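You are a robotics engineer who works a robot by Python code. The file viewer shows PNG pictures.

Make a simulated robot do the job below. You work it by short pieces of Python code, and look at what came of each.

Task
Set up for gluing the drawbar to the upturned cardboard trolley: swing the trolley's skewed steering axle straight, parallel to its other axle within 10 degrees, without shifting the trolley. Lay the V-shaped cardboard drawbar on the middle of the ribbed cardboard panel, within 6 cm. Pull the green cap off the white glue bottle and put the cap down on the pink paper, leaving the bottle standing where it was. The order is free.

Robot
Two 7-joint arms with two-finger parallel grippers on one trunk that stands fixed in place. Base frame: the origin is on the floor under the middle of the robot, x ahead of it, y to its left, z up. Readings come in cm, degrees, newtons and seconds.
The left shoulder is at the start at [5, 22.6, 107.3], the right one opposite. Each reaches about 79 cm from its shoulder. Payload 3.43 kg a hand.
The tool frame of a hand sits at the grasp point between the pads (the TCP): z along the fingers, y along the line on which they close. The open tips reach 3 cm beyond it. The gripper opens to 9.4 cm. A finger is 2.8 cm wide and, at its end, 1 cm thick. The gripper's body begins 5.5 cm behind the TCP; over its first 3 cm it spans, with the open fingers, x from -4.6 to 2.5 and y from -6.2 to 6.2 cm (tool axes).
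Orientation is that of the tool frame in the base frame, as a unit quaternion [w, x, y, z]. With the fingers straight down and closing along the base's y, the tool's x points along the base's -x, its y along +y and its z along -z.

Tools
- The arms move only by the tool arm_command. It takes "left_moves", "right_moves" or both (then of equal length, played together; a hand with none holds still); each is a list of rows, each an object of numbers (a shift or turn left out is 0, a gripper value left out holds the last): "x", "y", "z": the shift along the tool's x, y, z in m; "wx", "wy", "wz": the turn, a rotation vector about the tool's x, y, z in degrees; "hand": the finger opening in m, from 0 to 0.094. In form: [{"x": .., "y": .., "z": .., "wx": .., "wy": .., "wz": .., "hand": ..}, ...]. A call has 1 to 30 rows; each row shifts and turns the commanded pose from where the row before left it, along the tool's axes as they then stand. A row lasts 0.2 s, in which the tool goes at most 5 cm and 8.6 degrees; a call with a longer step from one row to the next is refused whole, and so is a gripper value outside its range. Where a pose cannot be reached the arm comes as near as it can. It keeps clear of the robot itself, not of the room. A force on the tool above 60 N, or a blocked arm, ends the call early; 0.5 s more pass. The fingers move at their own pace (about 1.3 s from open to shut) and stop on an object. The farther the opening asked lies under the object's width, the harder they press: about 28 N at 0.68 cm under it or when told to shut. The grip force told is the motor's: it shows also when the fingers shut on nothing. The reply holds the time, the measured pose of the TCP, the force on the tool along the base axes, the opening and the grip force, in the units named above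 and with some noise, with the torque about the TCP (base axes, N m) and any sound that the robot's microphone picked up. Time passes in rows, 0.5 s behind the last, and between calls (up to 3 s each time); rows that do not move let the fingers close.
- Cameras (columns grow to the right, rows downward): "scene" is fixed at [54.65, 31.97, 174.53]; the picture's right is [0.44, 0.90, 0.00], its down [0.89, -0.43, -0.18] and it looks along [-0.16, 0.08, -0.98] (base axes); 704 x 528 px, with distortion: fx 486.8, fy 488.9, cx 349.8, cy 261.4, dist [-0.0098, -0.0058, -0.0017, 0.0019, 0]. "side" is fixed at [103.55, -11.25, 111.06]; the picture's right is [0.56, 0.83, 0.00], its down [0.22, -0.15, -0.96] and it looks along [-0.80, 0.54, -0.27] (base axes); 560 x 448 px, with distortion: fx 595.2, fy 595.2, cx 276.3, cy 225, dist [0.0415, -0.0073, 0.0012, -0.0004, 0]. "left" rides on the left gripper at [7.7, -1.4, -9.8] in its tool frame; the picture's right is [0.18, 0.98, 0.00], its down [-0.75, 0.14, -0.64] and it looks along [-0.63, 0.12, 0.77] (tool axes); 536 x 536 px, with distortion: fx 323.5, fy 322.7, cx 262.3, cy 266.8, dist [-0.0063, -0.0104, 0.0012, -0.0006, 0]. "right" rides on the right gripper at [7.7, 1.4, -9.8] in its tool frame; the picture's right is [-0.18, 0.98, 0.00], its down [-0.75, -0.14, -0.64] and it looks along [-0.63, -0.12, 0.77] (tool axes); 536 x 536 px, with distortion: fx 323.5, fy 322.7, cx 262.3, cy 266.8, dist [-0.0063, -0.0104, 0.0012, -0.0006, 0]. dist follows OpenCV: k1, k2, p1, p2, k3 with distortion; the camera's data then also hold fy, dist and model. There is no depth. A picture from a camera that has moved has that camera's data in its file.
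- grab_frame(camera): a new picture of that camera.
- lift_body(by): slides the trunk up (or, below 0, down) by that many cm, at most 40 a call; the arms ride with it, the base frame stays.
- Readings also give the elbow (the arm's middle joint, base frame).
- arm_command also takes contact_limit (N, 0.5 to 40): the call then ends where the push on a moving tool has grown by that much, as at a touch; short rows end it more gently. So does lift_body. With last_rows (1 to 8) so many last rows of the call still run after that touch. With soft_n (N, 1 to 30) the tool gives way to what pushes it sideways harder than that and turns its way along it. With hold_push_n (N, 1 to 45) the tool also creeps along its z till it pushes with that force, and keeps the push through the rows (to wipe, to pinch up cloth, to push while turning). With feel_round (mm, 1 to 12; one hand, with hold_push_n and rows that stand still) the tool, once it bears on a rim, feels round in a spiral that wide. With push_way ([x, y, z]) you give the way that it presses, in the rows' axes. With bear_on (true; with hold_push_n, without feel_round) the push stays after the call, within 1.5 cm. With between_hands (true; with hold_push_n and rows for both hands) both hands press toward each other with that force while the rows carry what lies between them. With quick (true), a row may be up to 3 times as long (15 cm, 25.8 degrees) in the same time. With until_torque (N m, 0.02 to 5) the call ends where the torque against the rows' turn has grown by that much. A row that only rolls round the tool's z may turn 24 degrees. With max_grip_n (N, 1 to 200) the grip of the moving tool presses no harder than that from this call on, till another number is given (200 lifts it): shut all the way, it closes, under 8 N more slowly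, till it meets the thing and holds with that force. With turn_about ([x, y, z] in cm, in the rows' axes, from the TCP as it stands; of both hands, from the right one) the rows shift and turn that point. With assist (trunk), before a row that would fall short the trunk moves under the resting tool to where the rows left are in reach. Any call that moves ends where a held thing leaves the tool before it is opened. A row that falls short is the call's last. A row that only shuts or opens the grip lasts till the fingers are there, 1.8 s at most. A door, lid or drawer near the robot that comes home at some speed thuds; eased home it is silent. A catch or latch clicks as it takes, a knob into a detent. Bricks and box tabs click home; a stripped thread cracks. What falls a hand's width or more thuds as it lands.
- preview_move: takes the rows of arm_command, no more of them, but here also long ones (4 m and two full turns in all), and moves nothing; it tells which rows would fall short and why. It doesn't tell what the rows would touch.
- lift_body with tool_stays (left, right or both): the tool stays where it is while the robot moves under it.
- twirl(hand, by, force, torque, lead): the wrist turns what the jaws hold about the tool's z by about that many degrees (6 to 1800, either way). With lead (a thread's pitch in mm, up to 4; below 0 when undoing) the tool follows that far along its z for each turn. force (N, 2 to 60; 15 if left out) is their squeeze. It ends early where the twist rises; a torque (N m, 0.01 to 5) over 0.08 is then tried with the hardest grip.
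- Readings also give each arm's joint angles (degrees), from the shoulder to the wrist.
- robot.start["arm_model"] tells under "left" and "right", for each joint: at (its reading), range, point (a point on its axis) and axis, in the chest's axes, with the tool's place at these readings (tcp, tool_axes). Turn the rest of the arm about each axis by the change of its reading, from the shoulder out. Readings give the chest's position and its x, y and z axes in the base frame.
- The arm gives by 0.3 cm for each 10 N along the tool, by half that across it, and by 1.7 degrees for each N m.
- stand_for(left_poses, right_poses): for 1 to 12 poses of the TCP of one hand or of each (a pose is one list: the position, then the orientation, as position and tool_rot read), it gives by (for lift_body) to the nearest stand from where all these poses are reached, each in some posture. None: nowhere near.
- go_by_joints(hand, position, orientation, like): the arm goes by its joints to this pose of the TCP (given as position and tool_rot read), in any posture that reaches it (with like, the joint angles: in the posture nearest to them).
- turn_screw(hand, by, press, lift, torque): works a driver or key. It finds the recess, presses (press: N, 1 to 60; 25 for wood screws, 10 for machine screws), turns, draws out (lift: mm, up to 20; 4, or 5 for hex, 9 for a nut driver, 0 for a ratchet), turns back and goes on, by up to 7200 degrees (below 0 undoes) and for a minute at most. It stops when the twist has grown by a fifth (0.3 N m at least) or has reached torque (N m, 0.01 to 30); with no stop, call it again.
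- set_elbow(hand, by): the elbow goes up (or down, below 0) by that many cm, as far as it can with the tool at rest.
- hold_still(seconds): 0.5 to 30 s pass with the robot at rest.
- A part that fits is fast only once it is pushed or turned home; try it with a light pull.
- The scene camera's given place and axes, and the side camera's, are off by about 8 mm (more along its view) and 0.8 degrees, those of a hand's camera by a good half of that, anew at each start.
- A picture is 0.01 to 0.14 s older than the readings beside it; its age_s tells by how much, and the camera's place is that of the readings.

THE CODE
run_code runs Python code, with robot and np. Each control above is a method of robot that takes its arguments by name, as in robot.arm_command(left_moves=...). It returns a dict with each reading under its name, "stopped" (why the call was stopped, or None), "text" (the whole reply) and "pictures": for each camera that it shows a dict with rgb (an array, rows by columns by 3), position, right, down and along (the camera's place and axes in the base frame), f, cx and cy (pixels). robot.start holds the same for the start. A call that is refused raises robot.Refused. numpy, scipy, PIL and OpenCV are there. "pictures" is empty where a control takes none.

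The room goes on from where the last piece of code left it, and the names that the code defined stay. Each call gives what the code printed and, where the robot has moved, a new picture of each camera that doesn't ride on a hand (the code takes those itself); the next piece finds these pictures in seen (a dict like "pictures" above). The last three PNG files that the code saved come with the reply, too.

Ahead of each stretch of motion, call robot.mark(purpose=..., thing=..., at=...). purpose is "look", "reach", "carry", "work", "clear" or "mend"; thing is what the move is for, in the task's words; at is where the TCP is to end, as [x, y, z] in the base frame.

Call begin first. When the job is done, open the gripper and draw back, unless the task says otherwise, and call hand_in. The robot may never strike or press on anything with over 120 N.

Request:
begin()

```text
The code runs in /workdir/runs/start0.
t: 0.0
left_position: [39.86, 42.0, 106.43]
left_tool_rot: [-0.001, -0.001, 1.0, 0.001]
left_wrist_force: [0.1, -0.1, 0.0]
left_wrist_torque: [0.01, 0.02, -0.04]
left_grip_width: 9.38
left_finger_force: 0.1
left_joint angles: [-17.0, 119.7, 27.1, 93.6, 118.8, -95.1, 16.4]
left_elbow: [11.19, 48.49, 121.93]
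right_position: [40.67, 5.63, 103.55]
right_tool_rot: [0.0, -0.001, 1.0, 0.0]
right_wrist_force: [0.3, -0.6, -0.2]
right_wrist_torque: [0.0, 0.02, -0.01]
right_grip_width: 9.41
right_finger_force: 0.0
right_joint angles: [101.7, 2.6, -75.5, 81.6, -80.2, 106.3, -98.1]
right_elbow: [34.48, -21.95, 113.89]
trunk travel left (down, up): [-10.0, 16.7]
chest position: [-0.01, 0.03, 107.24]
chest axes: [[1.0, 0.0004, 0.0], [-0.0004, 1.0, 0.0], [0.0, 0.0, 1.0]]
at 0 s; pictures: scene, side
```

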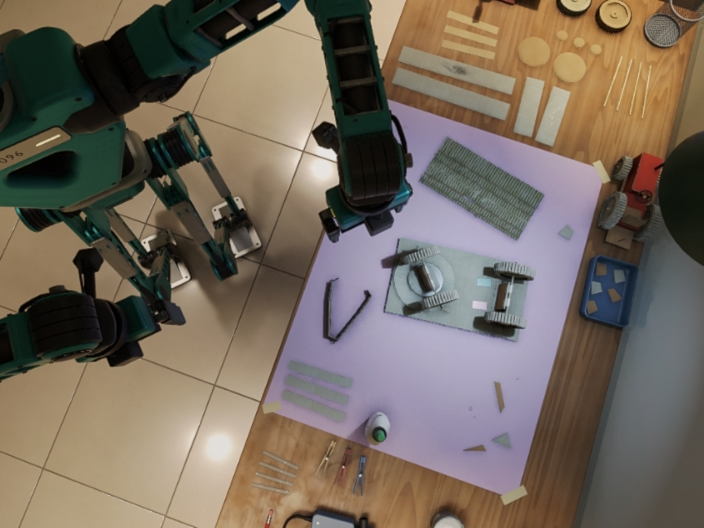

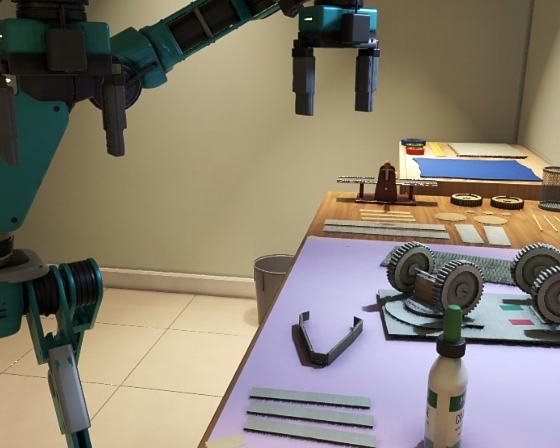

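```python
import numpy as np, cv2
from PIL import Image
print(robot.start.keys())
print(robot.start['arm_model'])
P0=robot.start['pictures']
for k,v in P0.items():
    print(k,{a:(b if a!='rgb' else b.shape) for a,b in v.items()})
L=robot.grab_frame(camera='left'); R=robot.grab_frame(camera='right')
print(L['text'])
for nm,r in (('left',L),('right',R)):
    v=r['pictures'][nm]
    print({a:(b if a!='rgb' else b.shape) for a,b in v.items()})
    Image.fromarray(v['rgb']).resize((1072,1072),Image.LANCZOS).save(nm+'0.png')
Image.fromarray(P0['scene']['rgb'][110:510,250:630]).resize((1140,1200),Image.LANCZOS).save('sc.png')
```

```text
dict_keys(['stopped', 'text', 't', 'left_position', 'left_tool_rot', 'left_wrist_force', 'left_wrist_torque', 'left_grip_width', 'left_finger_force', 'left_joint angles', 'left_elbow', 'right_position', 'right_tool_rot', 'right_wrist_force', 'right_wrist_torque', 'right_grip_width', 'right_finger_force', 'right_joint angles', 'right_elbow', 'trunk travel left (down, up)', 'chest position', 'chest axes', 'pictures', 'arm_model'])
{'left': {'at': [-16.96, 119.67, 27.1, 93.61, 118.8, -95.09, 16.36], 'range': [[-66.0, 170.0], [-23.0, 147.0], [-147.0, 147.0], [2.0, 144.0], [-164.0, 164.0], [-115.0, 115.0], [-172.0, 172.0]], 'point': [[5.0, 16.12, 0.0], [5.0, 22.56, 0.0], [6.32, 30.48, 4.32], [11.32, 48.51, 14.62], [20.72, 47.58, 16.42], [39.83, 41.99, 18.2], [39.84, 41.99, 12.7]], 'axis': [[0.0, -1.0, 0.0], [0.9565, 0.0, -0.2916], [-0.1444, -0.8689, -0.4735], [0.2101, 0.4407, -0.8727], [-0.956, 0.2797, -0.0889], [-0.2808, -0.9598, -0.0002], [-0.0002, -0.0002, 1.0]], 'slides': [False, False, False, False, False, False, False], 'tcp': [39.84, 41.99, -0.8], 'tool_axes': [[-1.0, -0.0008, -0.0002], [-0.0008, 1.0, 0.0002], [0.0002, 0.0002, -1.0]]}, 'right':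 {'at': [101.74, 2.57, -75.53, 81.61, -80.15, 106.28, -98.09], 'range': [[-66.0, 170.0], [-23.0, 147.0], [-147.0, 147.0], [2.0, 144.0], [-164.0, 164.0], [-115.0, 115.0], [-172.0, 172.0]], 'point': [[5.0, -16.12, 0.0], [5.0, -22.56, 0.0], [13.91, -22.97, 1.85], [34.7, -21.99, 6.68], [37.9, -13.42, 9.65], [40.59, 5.58, 15.25], [40.59, 5.58, 9.75]], 'axis': [[0.0, -1.0, 0.0], [0.2034, 0.0, -0.9791], [0.9781, -0.0449, 0.2032], [-0.2079, -0.2496, 0.9458], [0.1346, 0.9504, 0.2804], [-0.9901, 0.1402, 0.0002], [-0.0001, 0.0001, -1.0]], 'slides': [False, False, False, False, False, False, False], 'tcp': [40.59, 5.58, -3.75], 'tool_axes': [[-1.0, -0.0005, 0.0001], [-0.0005, 1.0, 0.0001], [-0.0001, 0.0001, -1.0]]}}
scene {'position': array([ 54.65,  31.97, 174.53]), 'right': array([0.4351, 0.9004, 0.    ]), 'down': array([ 0.8863, -0.4283, -0.1764]), 'along': array([-0.1588,  0.0767, -0.9843]), 'f': 486.8, 'cx': 349.8, 'cy': 261.4, 'fy': 488.9, 'dist': array([-0.0098, -0.0058, -0.0017,  0.0019,  0.    ]), 'model': 'radial', 'age_s': 0.09, 'rgb': (528, 704, 3)}
right {'position': array([ 33.06,   7.05, 113.28]), 'right': array([1.837e-01, 9.830e-01, 4.000e-04]), 'down': array([ 0.7538, -0.1411,  0.6418]), 'along': array([ 0.6309, -0.1176, -0.7669]), 'f': 323.5, 'cx': 262.3, 'cy': 266.8, 'fy': 322.7, 'dist': array([-0.0063, -0.0104,  0.0012, -0.0006,  0.    ]), 'model': 'radial', 'age_s': 0.034, 'rgb': (536, 536, 3)}
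left {'position': array([ 32.17,  40.52, 116.34]), 'right': array([-1.852e-01,  9.827e-01,  7.000e-04]), 'down': array([0.7539, 0.1415, 0.6416]), 'along': array([ 0.6304,  0.1194, -0.767 ]), 'f': 323.5, 'cx': 262.3, 'cy': 266.8, 'fy': 322.7, 'dist': array([-0.0063, -0.0104,  0.0012, -0.0006,  0.    ]), 'model': 'radial', 'age_s': 0.025, 'rgb': (536, 536, 3)}
side {'position': array([103.55, -11.25, 111.06]), 'right': array([0.5633, 0.8263, 0.    ]), 'down': array([ 0.2228, -0.1519, -0.963 ]), 'along': array([-0.7957,  0.5424, -0.2696]), 'f': 595.2, 'cx': 276.3, 'cy': 225.0, 'fy': 595.2, 'dist': array([ 0.0415, -0.0073,  0.0012, -0.0004,  0.    ]), 'model': 'radial', 'age_s': 0.113, 'rgb': (448, 560, 3)}
taken
{'position': array([ 32.17,  40.52, 116.34]), 'right': array([-1.852e-01,  9.827e-01,  7.000e-04]), 'down': array([0.7539, 0.1415, 0.6416]), 'along': array([ 0.6304,  0.1194, -0.767 ]), 'f': 323.5, 'cx': 262.3, 'cy': 266.8, 'fy': 322.7, 'dist': array([-0.0063, -0.0104,  0.0012, -0.0006,  0.    ]), 'model': 'radial', 'age_s': 0.025, 'rgb': (536, 536, 3)}
{'position': array([ 33.06,   7.05, 113.28]), 'right': array([1.837e-01, 9.830e-01, 4.000e-04]), 'down': array([ 0.7538, -0.1411,  0.6418]), 'along': array([ 0.6309, -0.1176, -0.7669]), 'f': 323.5, 'cx': 262.3, 'cy': 266.8, 'fy': 322.7, 'dist': array([-0.0063, -0.0104,  0.0012, -0.0006,  0.    ]), 'model': 'radial', 'age_s': 0.034, 'rgb': (536, 536, 3)}
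at 0 s; pictures: left0.png, right0.png, sc.png
```

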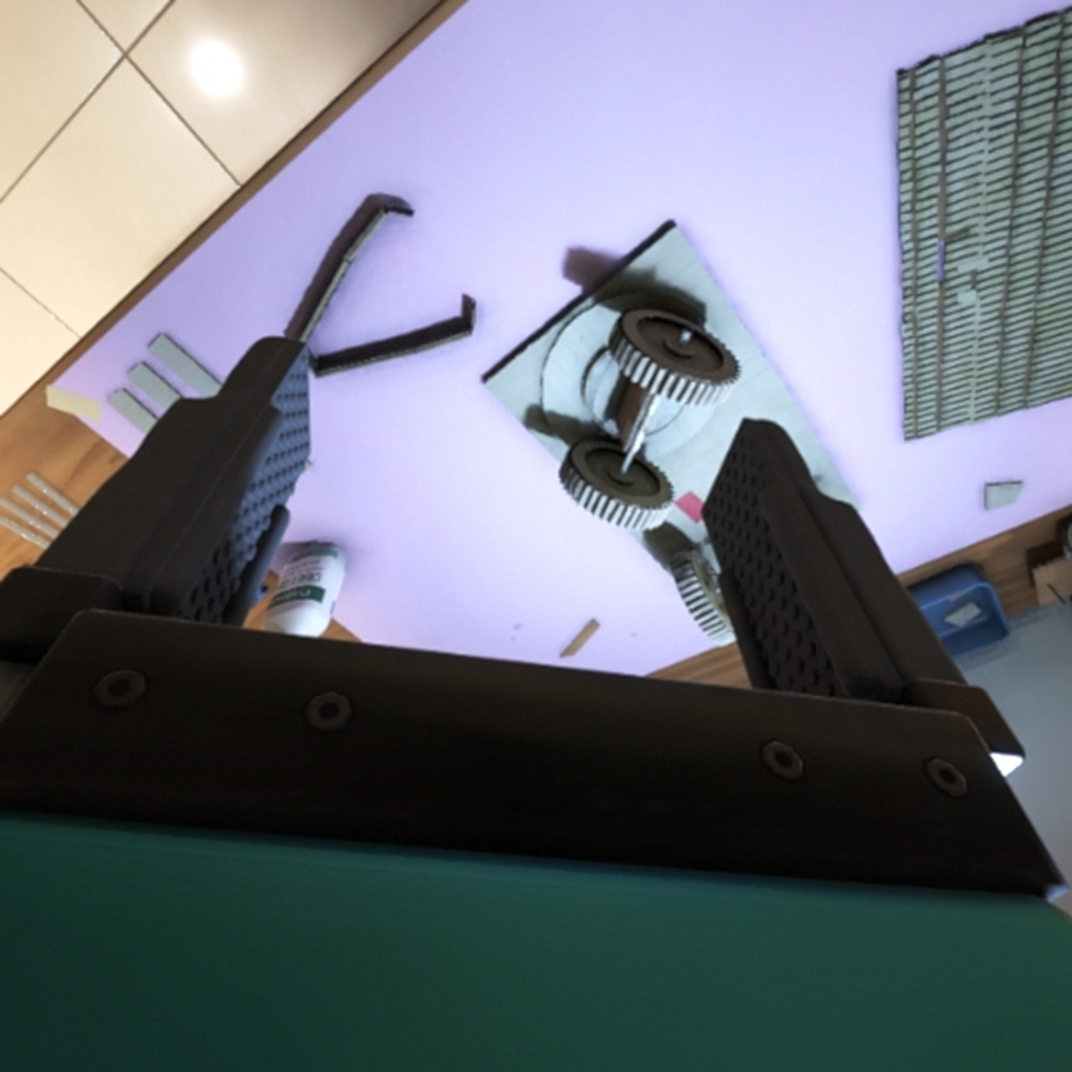

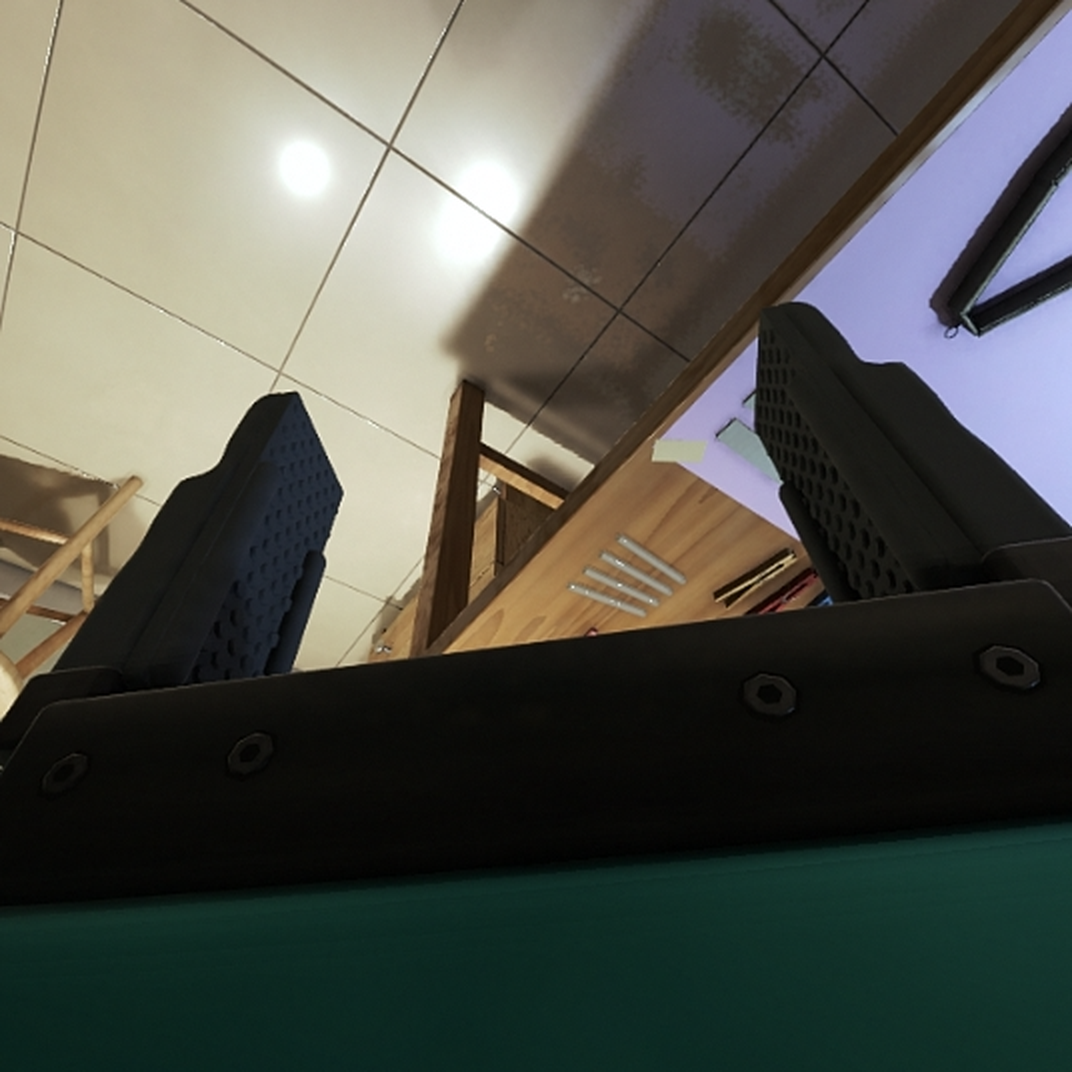

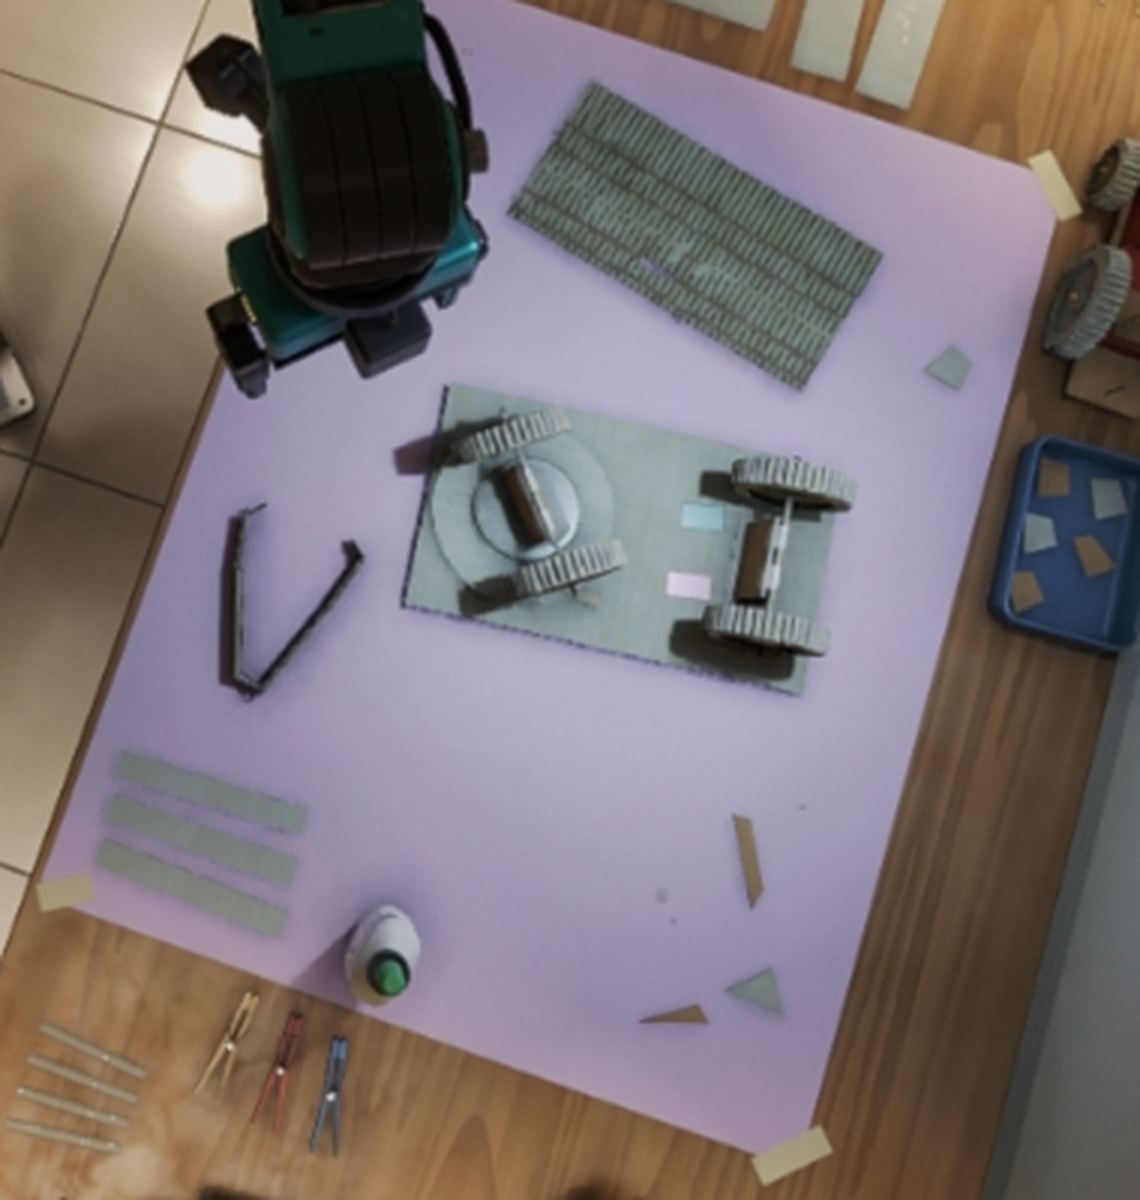

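```python
def crop(v,box,s,name,grid=None):
    x0,y0,x1,y1=box
    im=Image.fromarray(v['rgb'][y0:y1,x0:x1]).resize(((x1-x0)*s,(y1-y0)*s),Image.BICUBIC)
    if grid:
        from PIL import ImageDraw
        d=ImageDraw.Draw(im)
        for x in range((x0//grid+1)*grid,x1,grid):
            X=(x-x0+0.5)*s; d.line([(X,0),(X,8)],fill='red'); d.text((X+2,8),str(x),fill='red')
        for y in range((y0//grid+1)*grid,y1,grid):
            Y=(y-y0+0.5)*s; d.line([(0,Y),(8,Y)],fill='red'); d.text((10,Y-5),str(y),fill='red')
    im.save(name); return im
def ray(v,u,w):
    K=np.array([[v['f'],0,v['cx']],[0,v['fy'],v['cy']],[0,0,1]])
    p=cv2.undistortPoints(np.array([[[u,w]]],float),K,np.array(v['dist']))[0,0]
    d=p[0]*v['right']+p[1]*v['down']+v['along']
    return np.array(v['position'],float),d/np.linalg.norm(d)
def onz(v,u,w,z):
    o,d=ray(v,u,w); return o+d*(z-o[2])/d[2]
def proj(v,p):
    K=np.array([[v['f'],0,v['cx']],[0,v['fy'],v['cy']],[0,0,1]])
    p=np.atleast_2d(p).astype(float)-v['position']
    c=np.stack([p@v['right'],p@v['down'],p@v['along']],1)
    return cv2.projectPoints(c,np.zeros(3),np.zeros(3),K,np.array(v['dist']))[0][:,0]
def tri(*obs):
    A=np.zeros((3,3));b=np.zeros(3);rs=[]
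    for v,u,w in obs:
        o,d=ray(v,u,w);M=np.eye(3)-np.outer(d,d);A+=M;b+=M@o;rs.append((o,M))
    p=np.linalg.solve(A,b)
    return p.round(2),[round(float(np.linalg.norm(M@(p-o))),2) for o,M in rs]
S0=P0['scene'];D0=P0['side'];L0=L['pictures']['left'];R0=R['pictures']['right']
crop(D0,(270,220,560,448),4,'a.png',20)
crop(S0,(370,220,550,350),7,'b.png',10)
crop(L0,(120,80,400,340),4,'c.png',20)
```

```text
at 0 s; pictures: a.png, b.png, c.png
```

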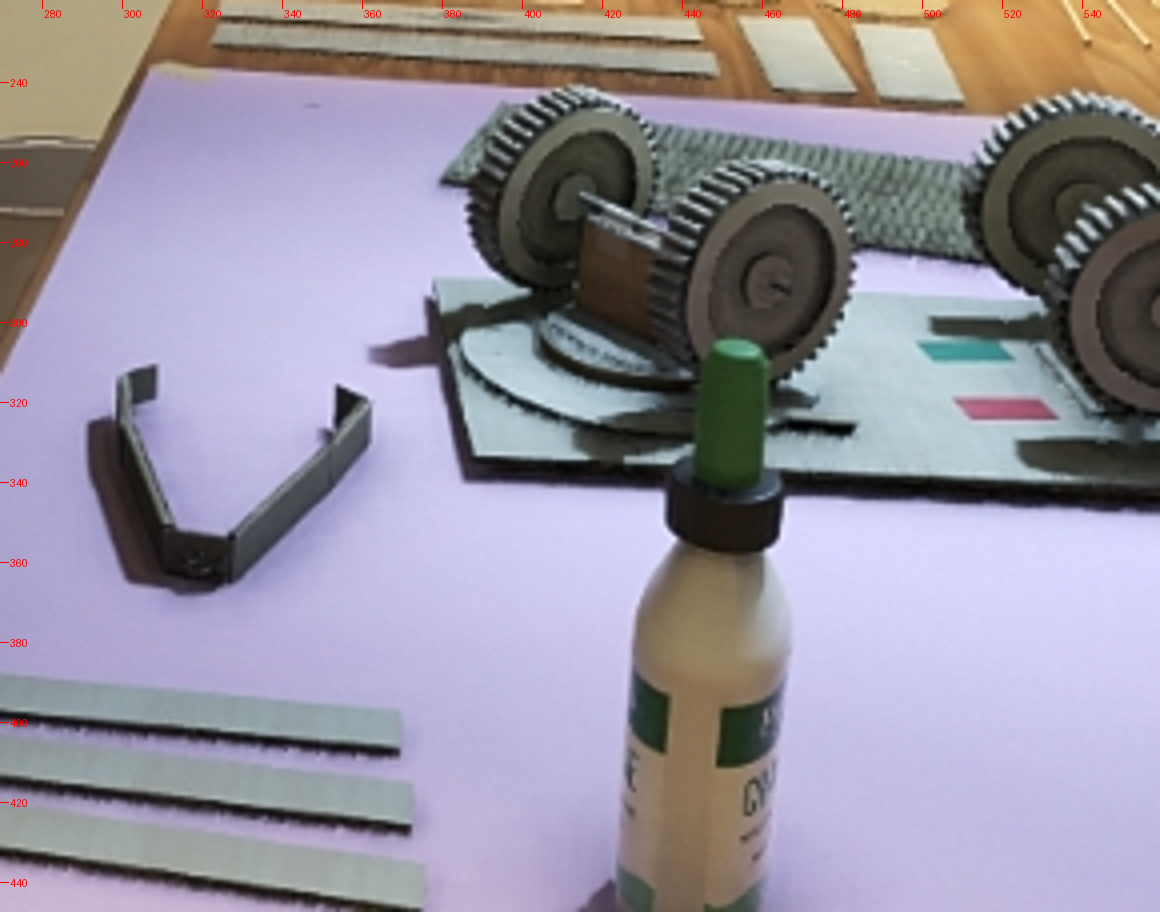

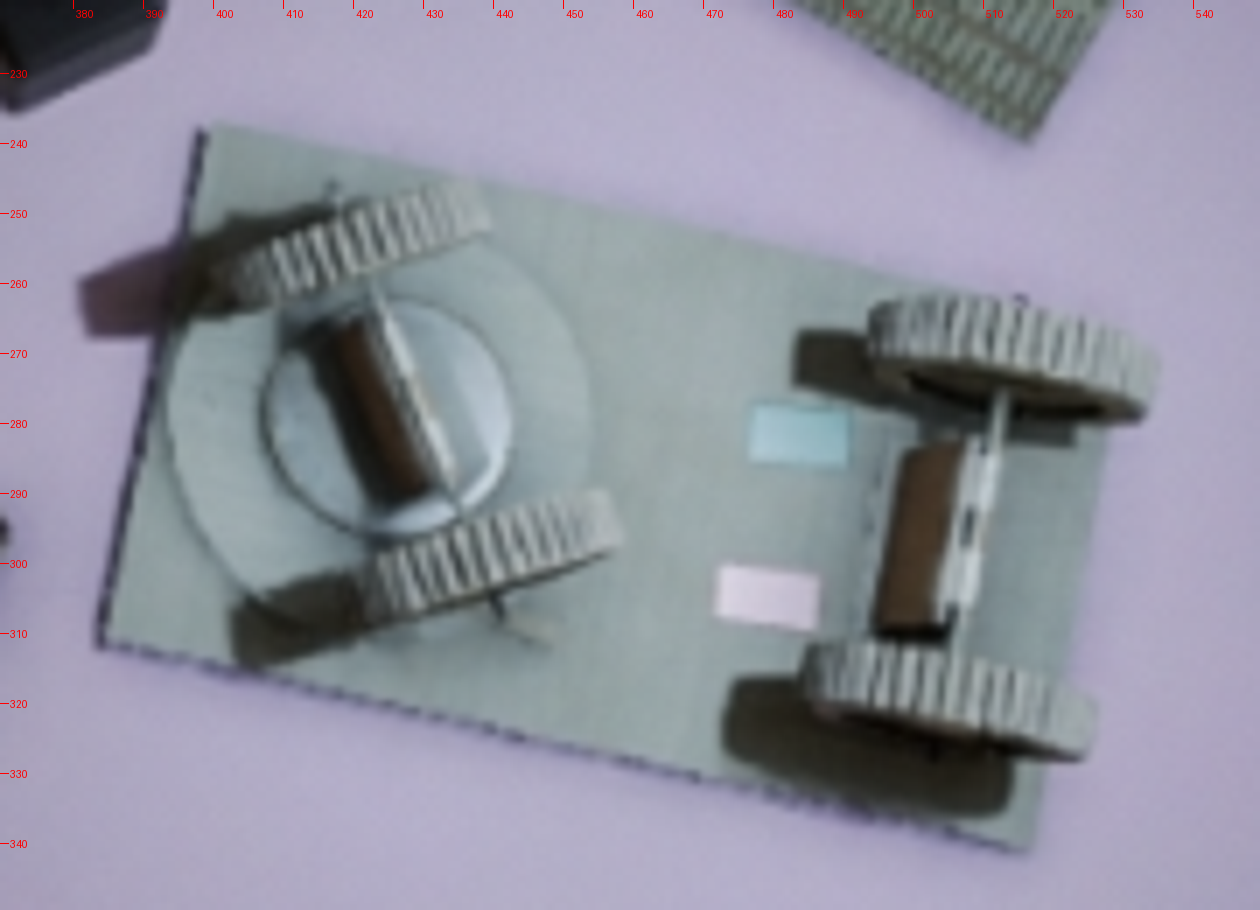

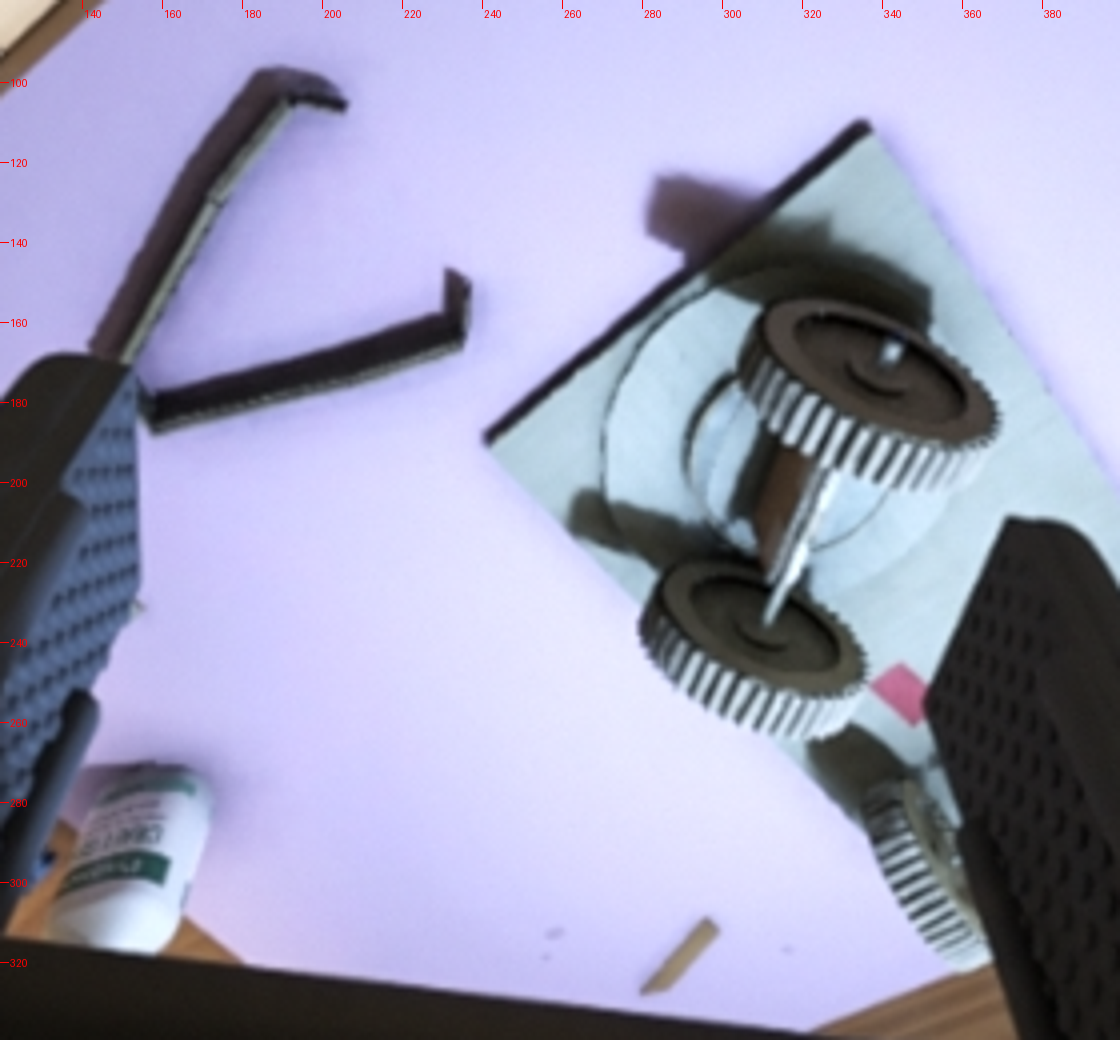

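```python
print('A',tri((S0,399.3,237.5),(D0,378.3,289.5),(L0,337.5,112)))
print('B',tri((S0,384.8,310.8),(D0,388,333.5),(L0,241.8,190.5)))
print('pink',tri((S0,479.2,305),(D0,521,321.5),(L0,346,253)))
print('cyan',tri((S0,484,281.7),(D0,511,307)))
print('cap top',tri((S0,380,435),(D0,453.5,306.5)))
crop(S0,(255,265,415,455),6,'a.png',10)
crop(S0,(400,120,600,260),6,'b.png',10)
crop(L0,(420,0,536,280),4,'c.png',20)
```

```text
A (array([39.82, 51.1 , 76.25]), [1.07, 0.52, 0.69])
B (array([51.78, 41.63, 76.16]), [0.85, 0.45, 0.6])
pink (array([59.23, 59.22, 76.23]), [1.05, 0.59, 0.65])
cyan (array([54.95, 63.03, 75.51]), [0.64, 0.64])
cap top (array([70.11, 30.69, 88.88]), [0.56, 0.56])
at 0 s; pictures: a.png, b.png, c.png
```

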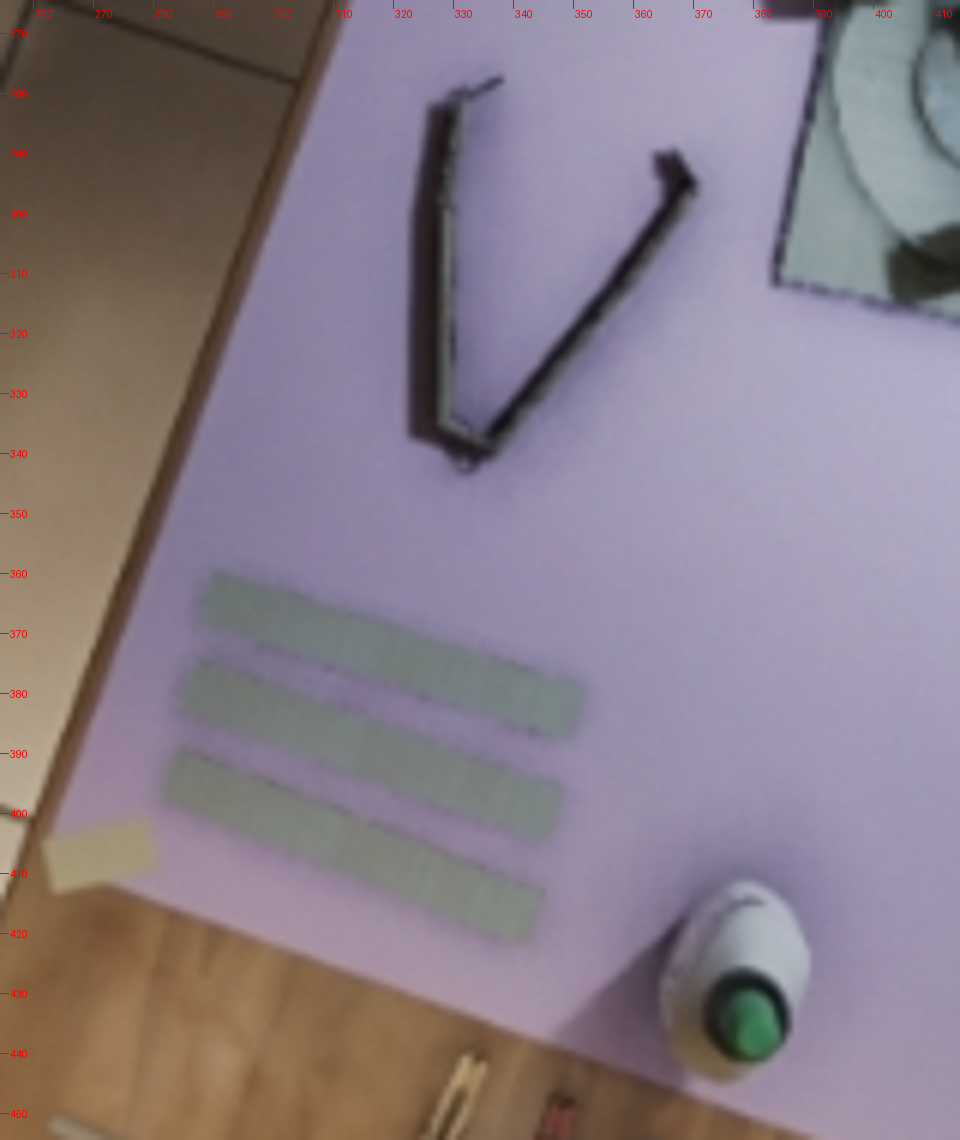

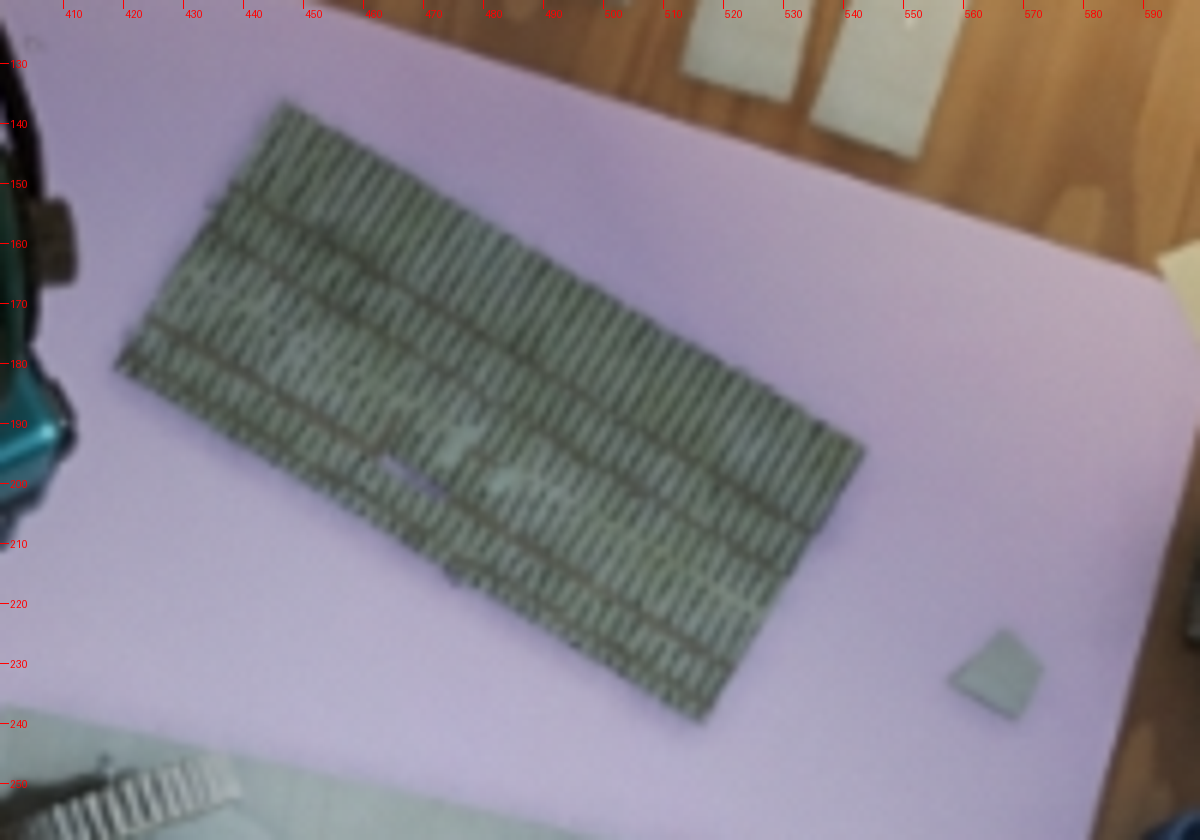

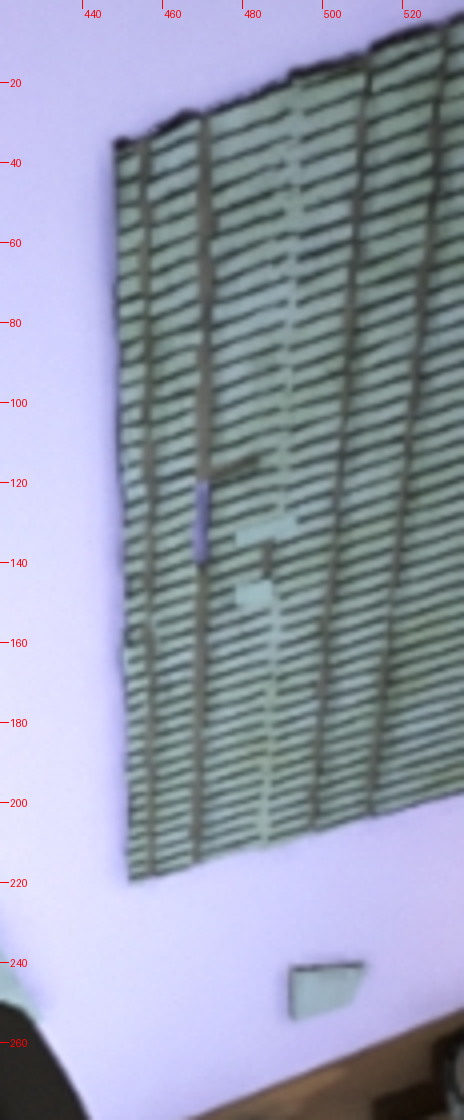

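```python
crop(R0,(270,20,536,330),4,'a.png',20)
crop(D0,(0,0,400,200),3,'b.png',20)
crop(D0,(190,290,400,448),6,'c.png',10)
for h,p in (('l',robot.start['left_position']),('r',robot.start['right_position'])):
    for s in (-1,1):
        q=np.array(p)+[0,s*5.2,-3]
        print(h,s,proj(D0,q),proj(S0,q))
```

```text
l -1 [[305.22784902 118.10616501]] [[335.83341947 243.67875895]]
l 1 [[363.99194342 114.03035268]] [[398.04503647 214.20396912]]
r -1 [[ 15.08733304 167.75114939]] [[120.16069319 356.0461222 ]]
r 1 [[118.10066688 158.35893751]] [[183.91096653 325.76953886]]
at 0 s; pictures: a.png, b.png, c.png
```

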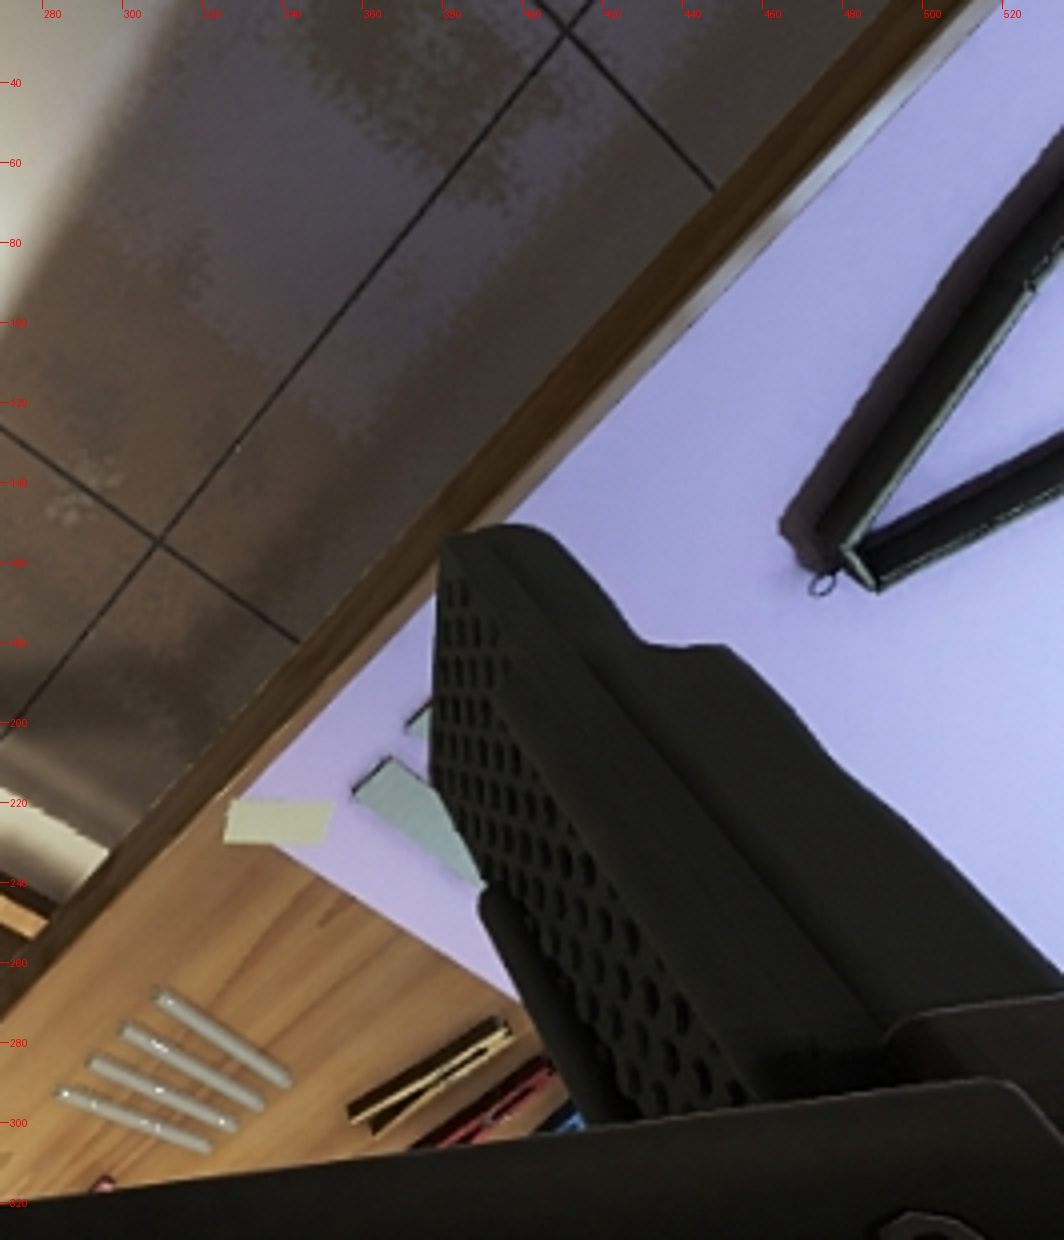

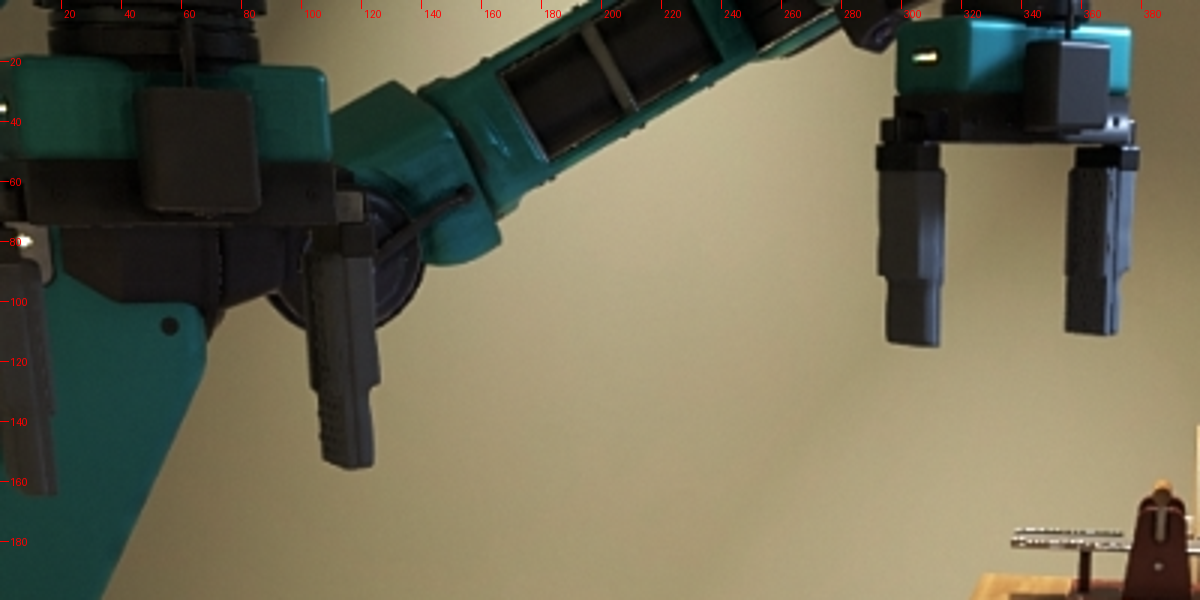

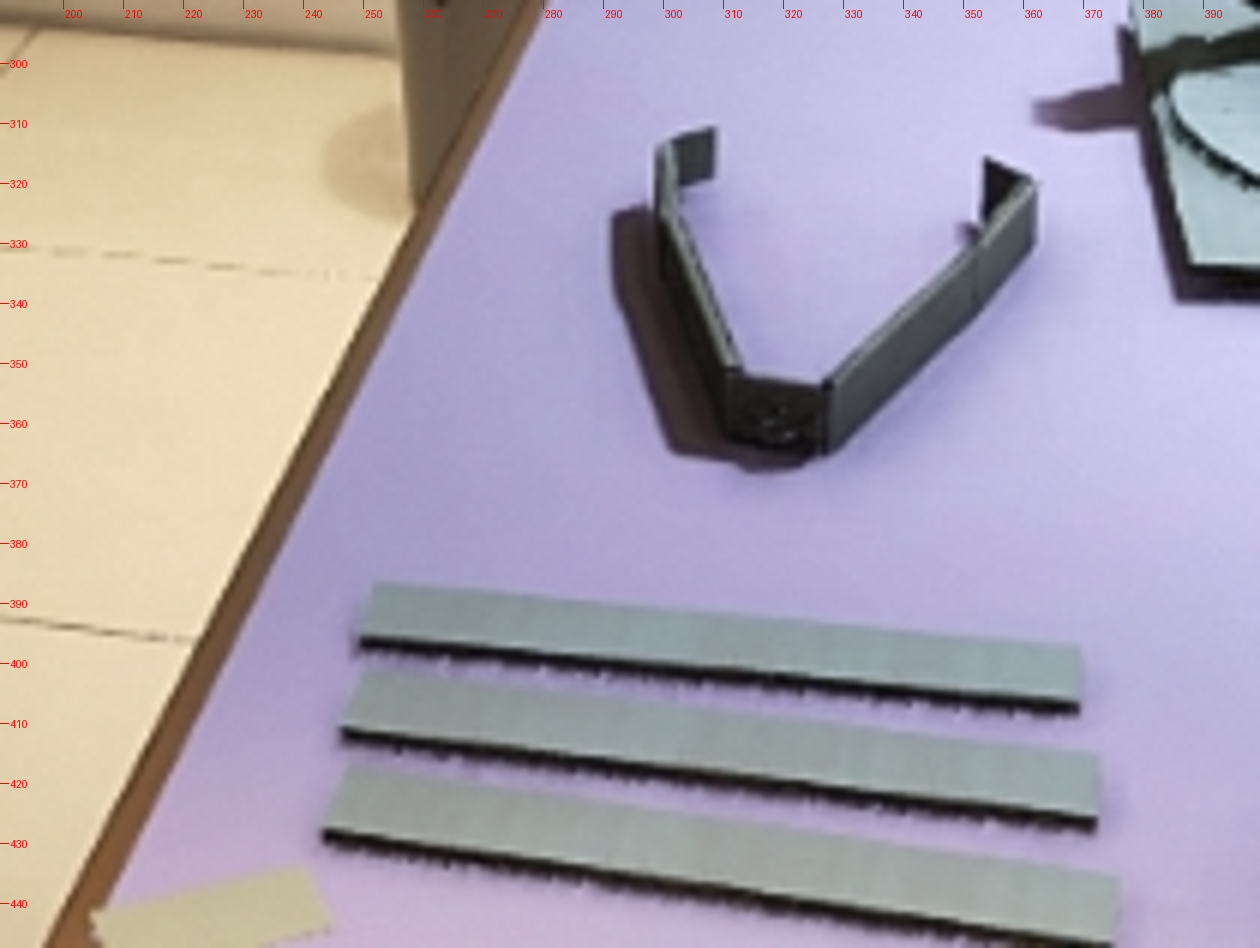

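```python
from scipy.optimize import least_squares
from scipy.spatial.transform import Rotation as Rot
def corr(v,x,hand=False):
    # x: 3 shift (cm), 3 rot (deg) in camera axes
    M=np.stack([v['right'],v['down'],v['along']],1)
    w=dict(v); w['position']=np.array(v['position'])+M@x[:3]
    M2=M@Rot.from_rotvec(np.radians(x[3:6])).as_matrix()
    w['right'],w['down'],w['along']=M2.T
    return w
views={'S0':('scene',S0),'D0':('side',D0),'L0':('left',L0),'R0':('right',R0)}
pts={
'A':dict(S0=(399.3,237.5),D0=(378.3,289.5),L0=(337.5,112)),
'B':dict(S0=(384.8,310.8),D0=(388,333.5),L0=(241.8,190.5)),
'pink':dict(S0=(479.2,305),D0=(521,321.5),L0=(346,253)),
'cyan':dict(S0=(484,281.7),D0=(511,307)),
'captop':dict(S0=(380.3,435.5),D0=(453.5,306.5)),
'pan1':dict(S0=(418.5,180.5),D0=(380,264.5),L0=(448.5,36.5)),
'pan2':dict(S0=(516.5,239.5),L0=(451.8,219.5)),
'scrap':dict(S0=(565.8,232),L0=(500,247)),
'elbR':dict(S0=(369.8,295),L0=(235,165.5),D0=(361.5,319.5)),
'elbL':dict(S0=(330.8,280.8),L0=(191,105),D0=(299.5,313.5)),
'tipR':dict(S0=(336.3,339),L0=(158,187),D0=(327.3,353.3),R0=(488.7,166.5)),
'tipL':dict(S0=(328.5,335.3),D0=(311.3,351),R0=(480.5,156)),
's1a':dict(S0=(289.8,359.3),D0=(252,386.3),L0=(80.5,166)),
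's1b':dict(S0=(287.3,367.5),D0=(249.3,395.3),L0=(74.3,172)),
's1c':dict(S0=(351.8,378),D0=(369.7,397)),
's1d':dict(S0=(349.3,387.7),D0=(369.7,406.5)),
's3a':dict(S0=(283.8,388.5),D0=(247.3,416.7),R0=(367.3,209),L0=(60,194)),
's3b':dict(S0=(281.2,397),D0=(243.3,427.3),R0=(358,217.7),L0=(53.5,199.5)),
's3c':dict(S0=(345.3,412.5),D0=(375.7,435.3)),
'tape1':dict(S0=(278.8,400.7),D0=(240.5,433.8),R0=(352.8,220),L0=(50,201.5)),
'tape2':dict(S0=(280.7,408.3),D0=(244.7,444),R0=(350,230),L0=(50.5,210)),
'brown':dict(S0=(499.3,396.7),L0=(289.5,318.5)),
}
lp=np.array(robot.start['left_position']);rp=np.array(robot.start['right_position'])
known=[('D0',lp+[0,-5.2,-3],(303.7,114.7)),('D0',lp+[0,5.2,-3],(363.3,110.7)),('D0',rp+[0,5.2,-3],(115.3,154.7)),('D0',rp+[0,-5.2,-3],(11.5,164))]
flat=[['A','B','pink','cyan'],['s1a','s1b','s1c','s1d','s3a','s3b','s3c'],['tape1','tape2','brown'],['elbR','elbL','tipR','tipL'],['pan1','pan2']]
cams=['scene','side','left','right']
sig={'scene':[.5,.5,.9,.5,.5,.5],'side':[.5,.5,.9,.5,.5,.5],'left':[.28,.28,.4,.3,.3,.3],'right':[.28,.28,.4,.3,.3,.3]}
def BA():
    names=list(pts)
    x0=np.concatenate([np.zeros(24)]+[tri(*[(views[k][1],*uv) for k,uv in pts[n].items()])[0] for n in names])
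    def res(x):
        C={c:x[6*i:6*i+6] for i,c in enumerate(cams)}
        V={k:corr(v,C[c]) for k,(c,v) in views.items()}
        r=[C[c]/sig[c] for c in cams]
        P=dict(zip(names,x[24:].reshape(-1,3)))
        for k in V:
            ns=[n for n in names if k in pts[n]]
            if ns: r.append(((proj(V[k],np.array([P[n] for n in ns]))-np.array([pts[n][k] for n in ns]))/0.7).ravel())
        for k,p,uv in known: r.append((proj(V[k],p)[0]-uv)/1.2)
        for g in flat:
            z=np.array([P[n][2] for n in g]); r.append((z-z.mean())/0.1)
        return np.concatenate(r)
    s=least_squares(res,x0,loss='soft_l1')
    C={c:s.x[6*i:6*i+6] for i,c in enumerate(cams)}
    P=dict(zip(names,s.x[24:].reshape(-1,3)))
    cov=np.linalg.inv(s.jac.T@s.jac); sd=np.sqrt(np.diag(cov))[24:].reshape(-1,3)
    print('cost',s.cost,len(s.fun))
    for c in C: print(c,C[c].round(2))
    for n,e in zip(names,sd): print(n,P[n].round(2),e.round(2))
    return C,P
C,P=BA()
S=corr(S0,C['scene']);D=corr(D0,C['side']);Lc=corr(L0,C['left']);Rc=corr(R0,C['right'])
```

```text
cost 10.965870978344242 178
scene [ 0.39  0.32  0.03 -0.63  0.26  0.2 ]
side [ 0.33  0.09  0.35 -0.21 -0.11 -0.08]
left [ 0.2  -0.11 -0.16  0.2  -0.07  0.3 ]
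right [ 0.07  0.19  0.26 -0.19  0.02  0.04]
A [40.33 51.32 75.67] [0.28 0.28 0.22]
B [52.37 41.7  75.66] [0.25 0.24 0.21]
pink [59.89 59.39 75.74] [0.25 0.33 0.23]
cyan [56.09 62.57 75.71] [0.27 0.37 0.23]
captop [71.2  30.41 89.11] [0.22 0.23 0.18]
pan1 [31.05 60.57 75.2 ] [0.33 0.35 0.27]
pan2 [51.49 73.01 75.23] [0.3  0.44 0.29]
scrap [54.5  82.91 75.7 ] [0.32 0.54 0.42]
elbR [48.56 40.36 76.55] [0.25 0.24 0.2 ]
elbL [42.4  34.53 76.56] [0.26 0.21 0.19]
tipR [53.37 30.62 76.52] [0.24 0.2  0.19]
tipL [51.88 29.37 76.52] [0.25 0.2  0.19]
s1a [52.79 20.34 75.2 ] [0.26 0.17 0.2 ]
s1b [53.95 19.26 75.08] [0.26 0.17 0.2 ]
s1c [61.58 29.93 75.11] [0.25 0.23 0.21]
s1d [62.99 28.64 75.14] [0.25 0.23 0.21]
s3a [57.46 16.86 75.22] [0.25 0.16 0.2 ]
s3b [58.66 15.68 75.14] [0.25 0.16 0.2 ]
s3c [66.92 25.79 75.1 ] [0.24 0.22 0.21]
tape1 [59.14 15.02 74.92] [0.26 0.16 0.21]
tape2 [60.67 14.64 74.87] [0.26 0.17 0.21]
brown [77.65 54.57 74.89] [0.28 0.34 0.24]
at 0 s; pictures: none, as the robot has not moved
```

```python
def onplane(v,u,w,p0,n):
    o,d=ray(v,u,w); return o+d*((np.array(p0)-o)@n)/(d@n)
# steering axle
print('far hub inner',tri((D,414.5,268),(S,422.3,260.5)))
print('axle end near (robot side)',tri((S,416.8,246),(Lc,343.5,165.5)))
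print('axle end 2',tri((S,441.3,307),(D,467,292.3)))
print('inner wheel2',tri((S,435.5,293.5),(Lc,311,235.5)))
for n,uv in dict(a=(416.8,246),b=(441.3,307),c=(515.5,262),d=(503,327.5),e=(512.7,275.5),f=(506.3,311),g=(422.3,260.5),h=(435.5,293.5)).items():
    print(n,onz(S,*uv,80.6).round(2))
print('disc centre',onz(S,424.7,279.3,76.7).round(2),onz(S,423.5,279.5,76.0).round(2))
print('trolley corners',[onz(S,*uv,75.7).round(2) for uv in [(399.3,237.5),(384.8,310.8),(516.3,341),(530,265)]])
pc=[onz(S,*uv,75.2).round(2) for uv in [(418.5,180.5),(516.5,239.5),(543.8,194.3),(446.8,136)]]
print('panel',pc,np.mean(pc,0))
cap=P['captop']; n=np.array([*(cap-D['position'])[:2],0]);n/=np.linalg.norm(n)
for nm,uv in dict(capL=(444.5,315),capR=(461.5,315),capL2=(443,335),capR2=(460.3,335),colL=(436,343),colR=(465.3,345),colLb=(436,349),colRb=(464.5,352),shL=(428,375),shR=(467.3,380),bL=(425,420),bR=(464,420),bbL=(423.5,445),bbR=(462,445)).items():
    print(nm,onplane(D,*uv,cap,n).round(2))
crop(D0,(410,295,490,448),8,'a.png',10)
crop(S0,(355,400,400,455),16,'b.png',5)
crop(D0,(370,230,500,345),9,'c.png',10)
```

```text
far hub inner (array([47.08, 52.02, 81.13]), [0.16, 0.16])
axle end near (robot side) (array([44.26, 52.29, 81.68]), [0.07, 0.07])
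axle end 2 (array([56.79, 51.32, 80.8 ]), [0.0, 0.0])
inner wheel2 (array([54.01, 51.3 , 81.63]), [0.05, 0.05])
a [44.12 52.59 80.6 ]
b [56.79 51.36 80.6 ]
c [55.42 68.49 80.6 ]
d [65.44 60.15 80.6 ]
e [57.5 66.7 80.6]
f [62.96 62.24 80.6 ]
g [47.15 52.24 80.6 ]
h [53.99 51.56 80.6 ]
disc centre [50.44 51.74 76.7 ] [50.34 51.64 76.  ]
trolley corners [array([40.36, 51.22, 75.7 ]), array([52.54, 41.73, 75.7 ]), array([69.5 , 62.71, 75.7 ]), array([57.29, 72.76, 75.7 ])]
panel [array([31.09, 60.58, 75.2 ]), array([51.39, 73.08, 75.2 ]), array([45.42, 83.05, 75.2 ]), array([24.9 , 70.66, 75.2 ])] [38.2    71.8425 75.2   ]
capL [70.65 29.98 88.18]
capR [71.79 30.88 88.39]
capL2 [70.65 29.98 86.19]
capR2 [71.83 30.91 86.42]
colL [70.21 29.64 85.29]
colR [72.23 31.22 85.51]
colLb [70.25 29.66 84.69]
colRb [72.22 31.21 84.8 ]
shL [69.82 29.33 81.91]
shR [72.58 31.49 82.04]
bL [69.84 29.35 77.1 ]
bR [72.6  31.51 77.85]
bbL [69.86 29.36 74.34]
bbR [72.62 31.52 75.15]
at 0 s; pictures: a.png, b.png, c.png
```

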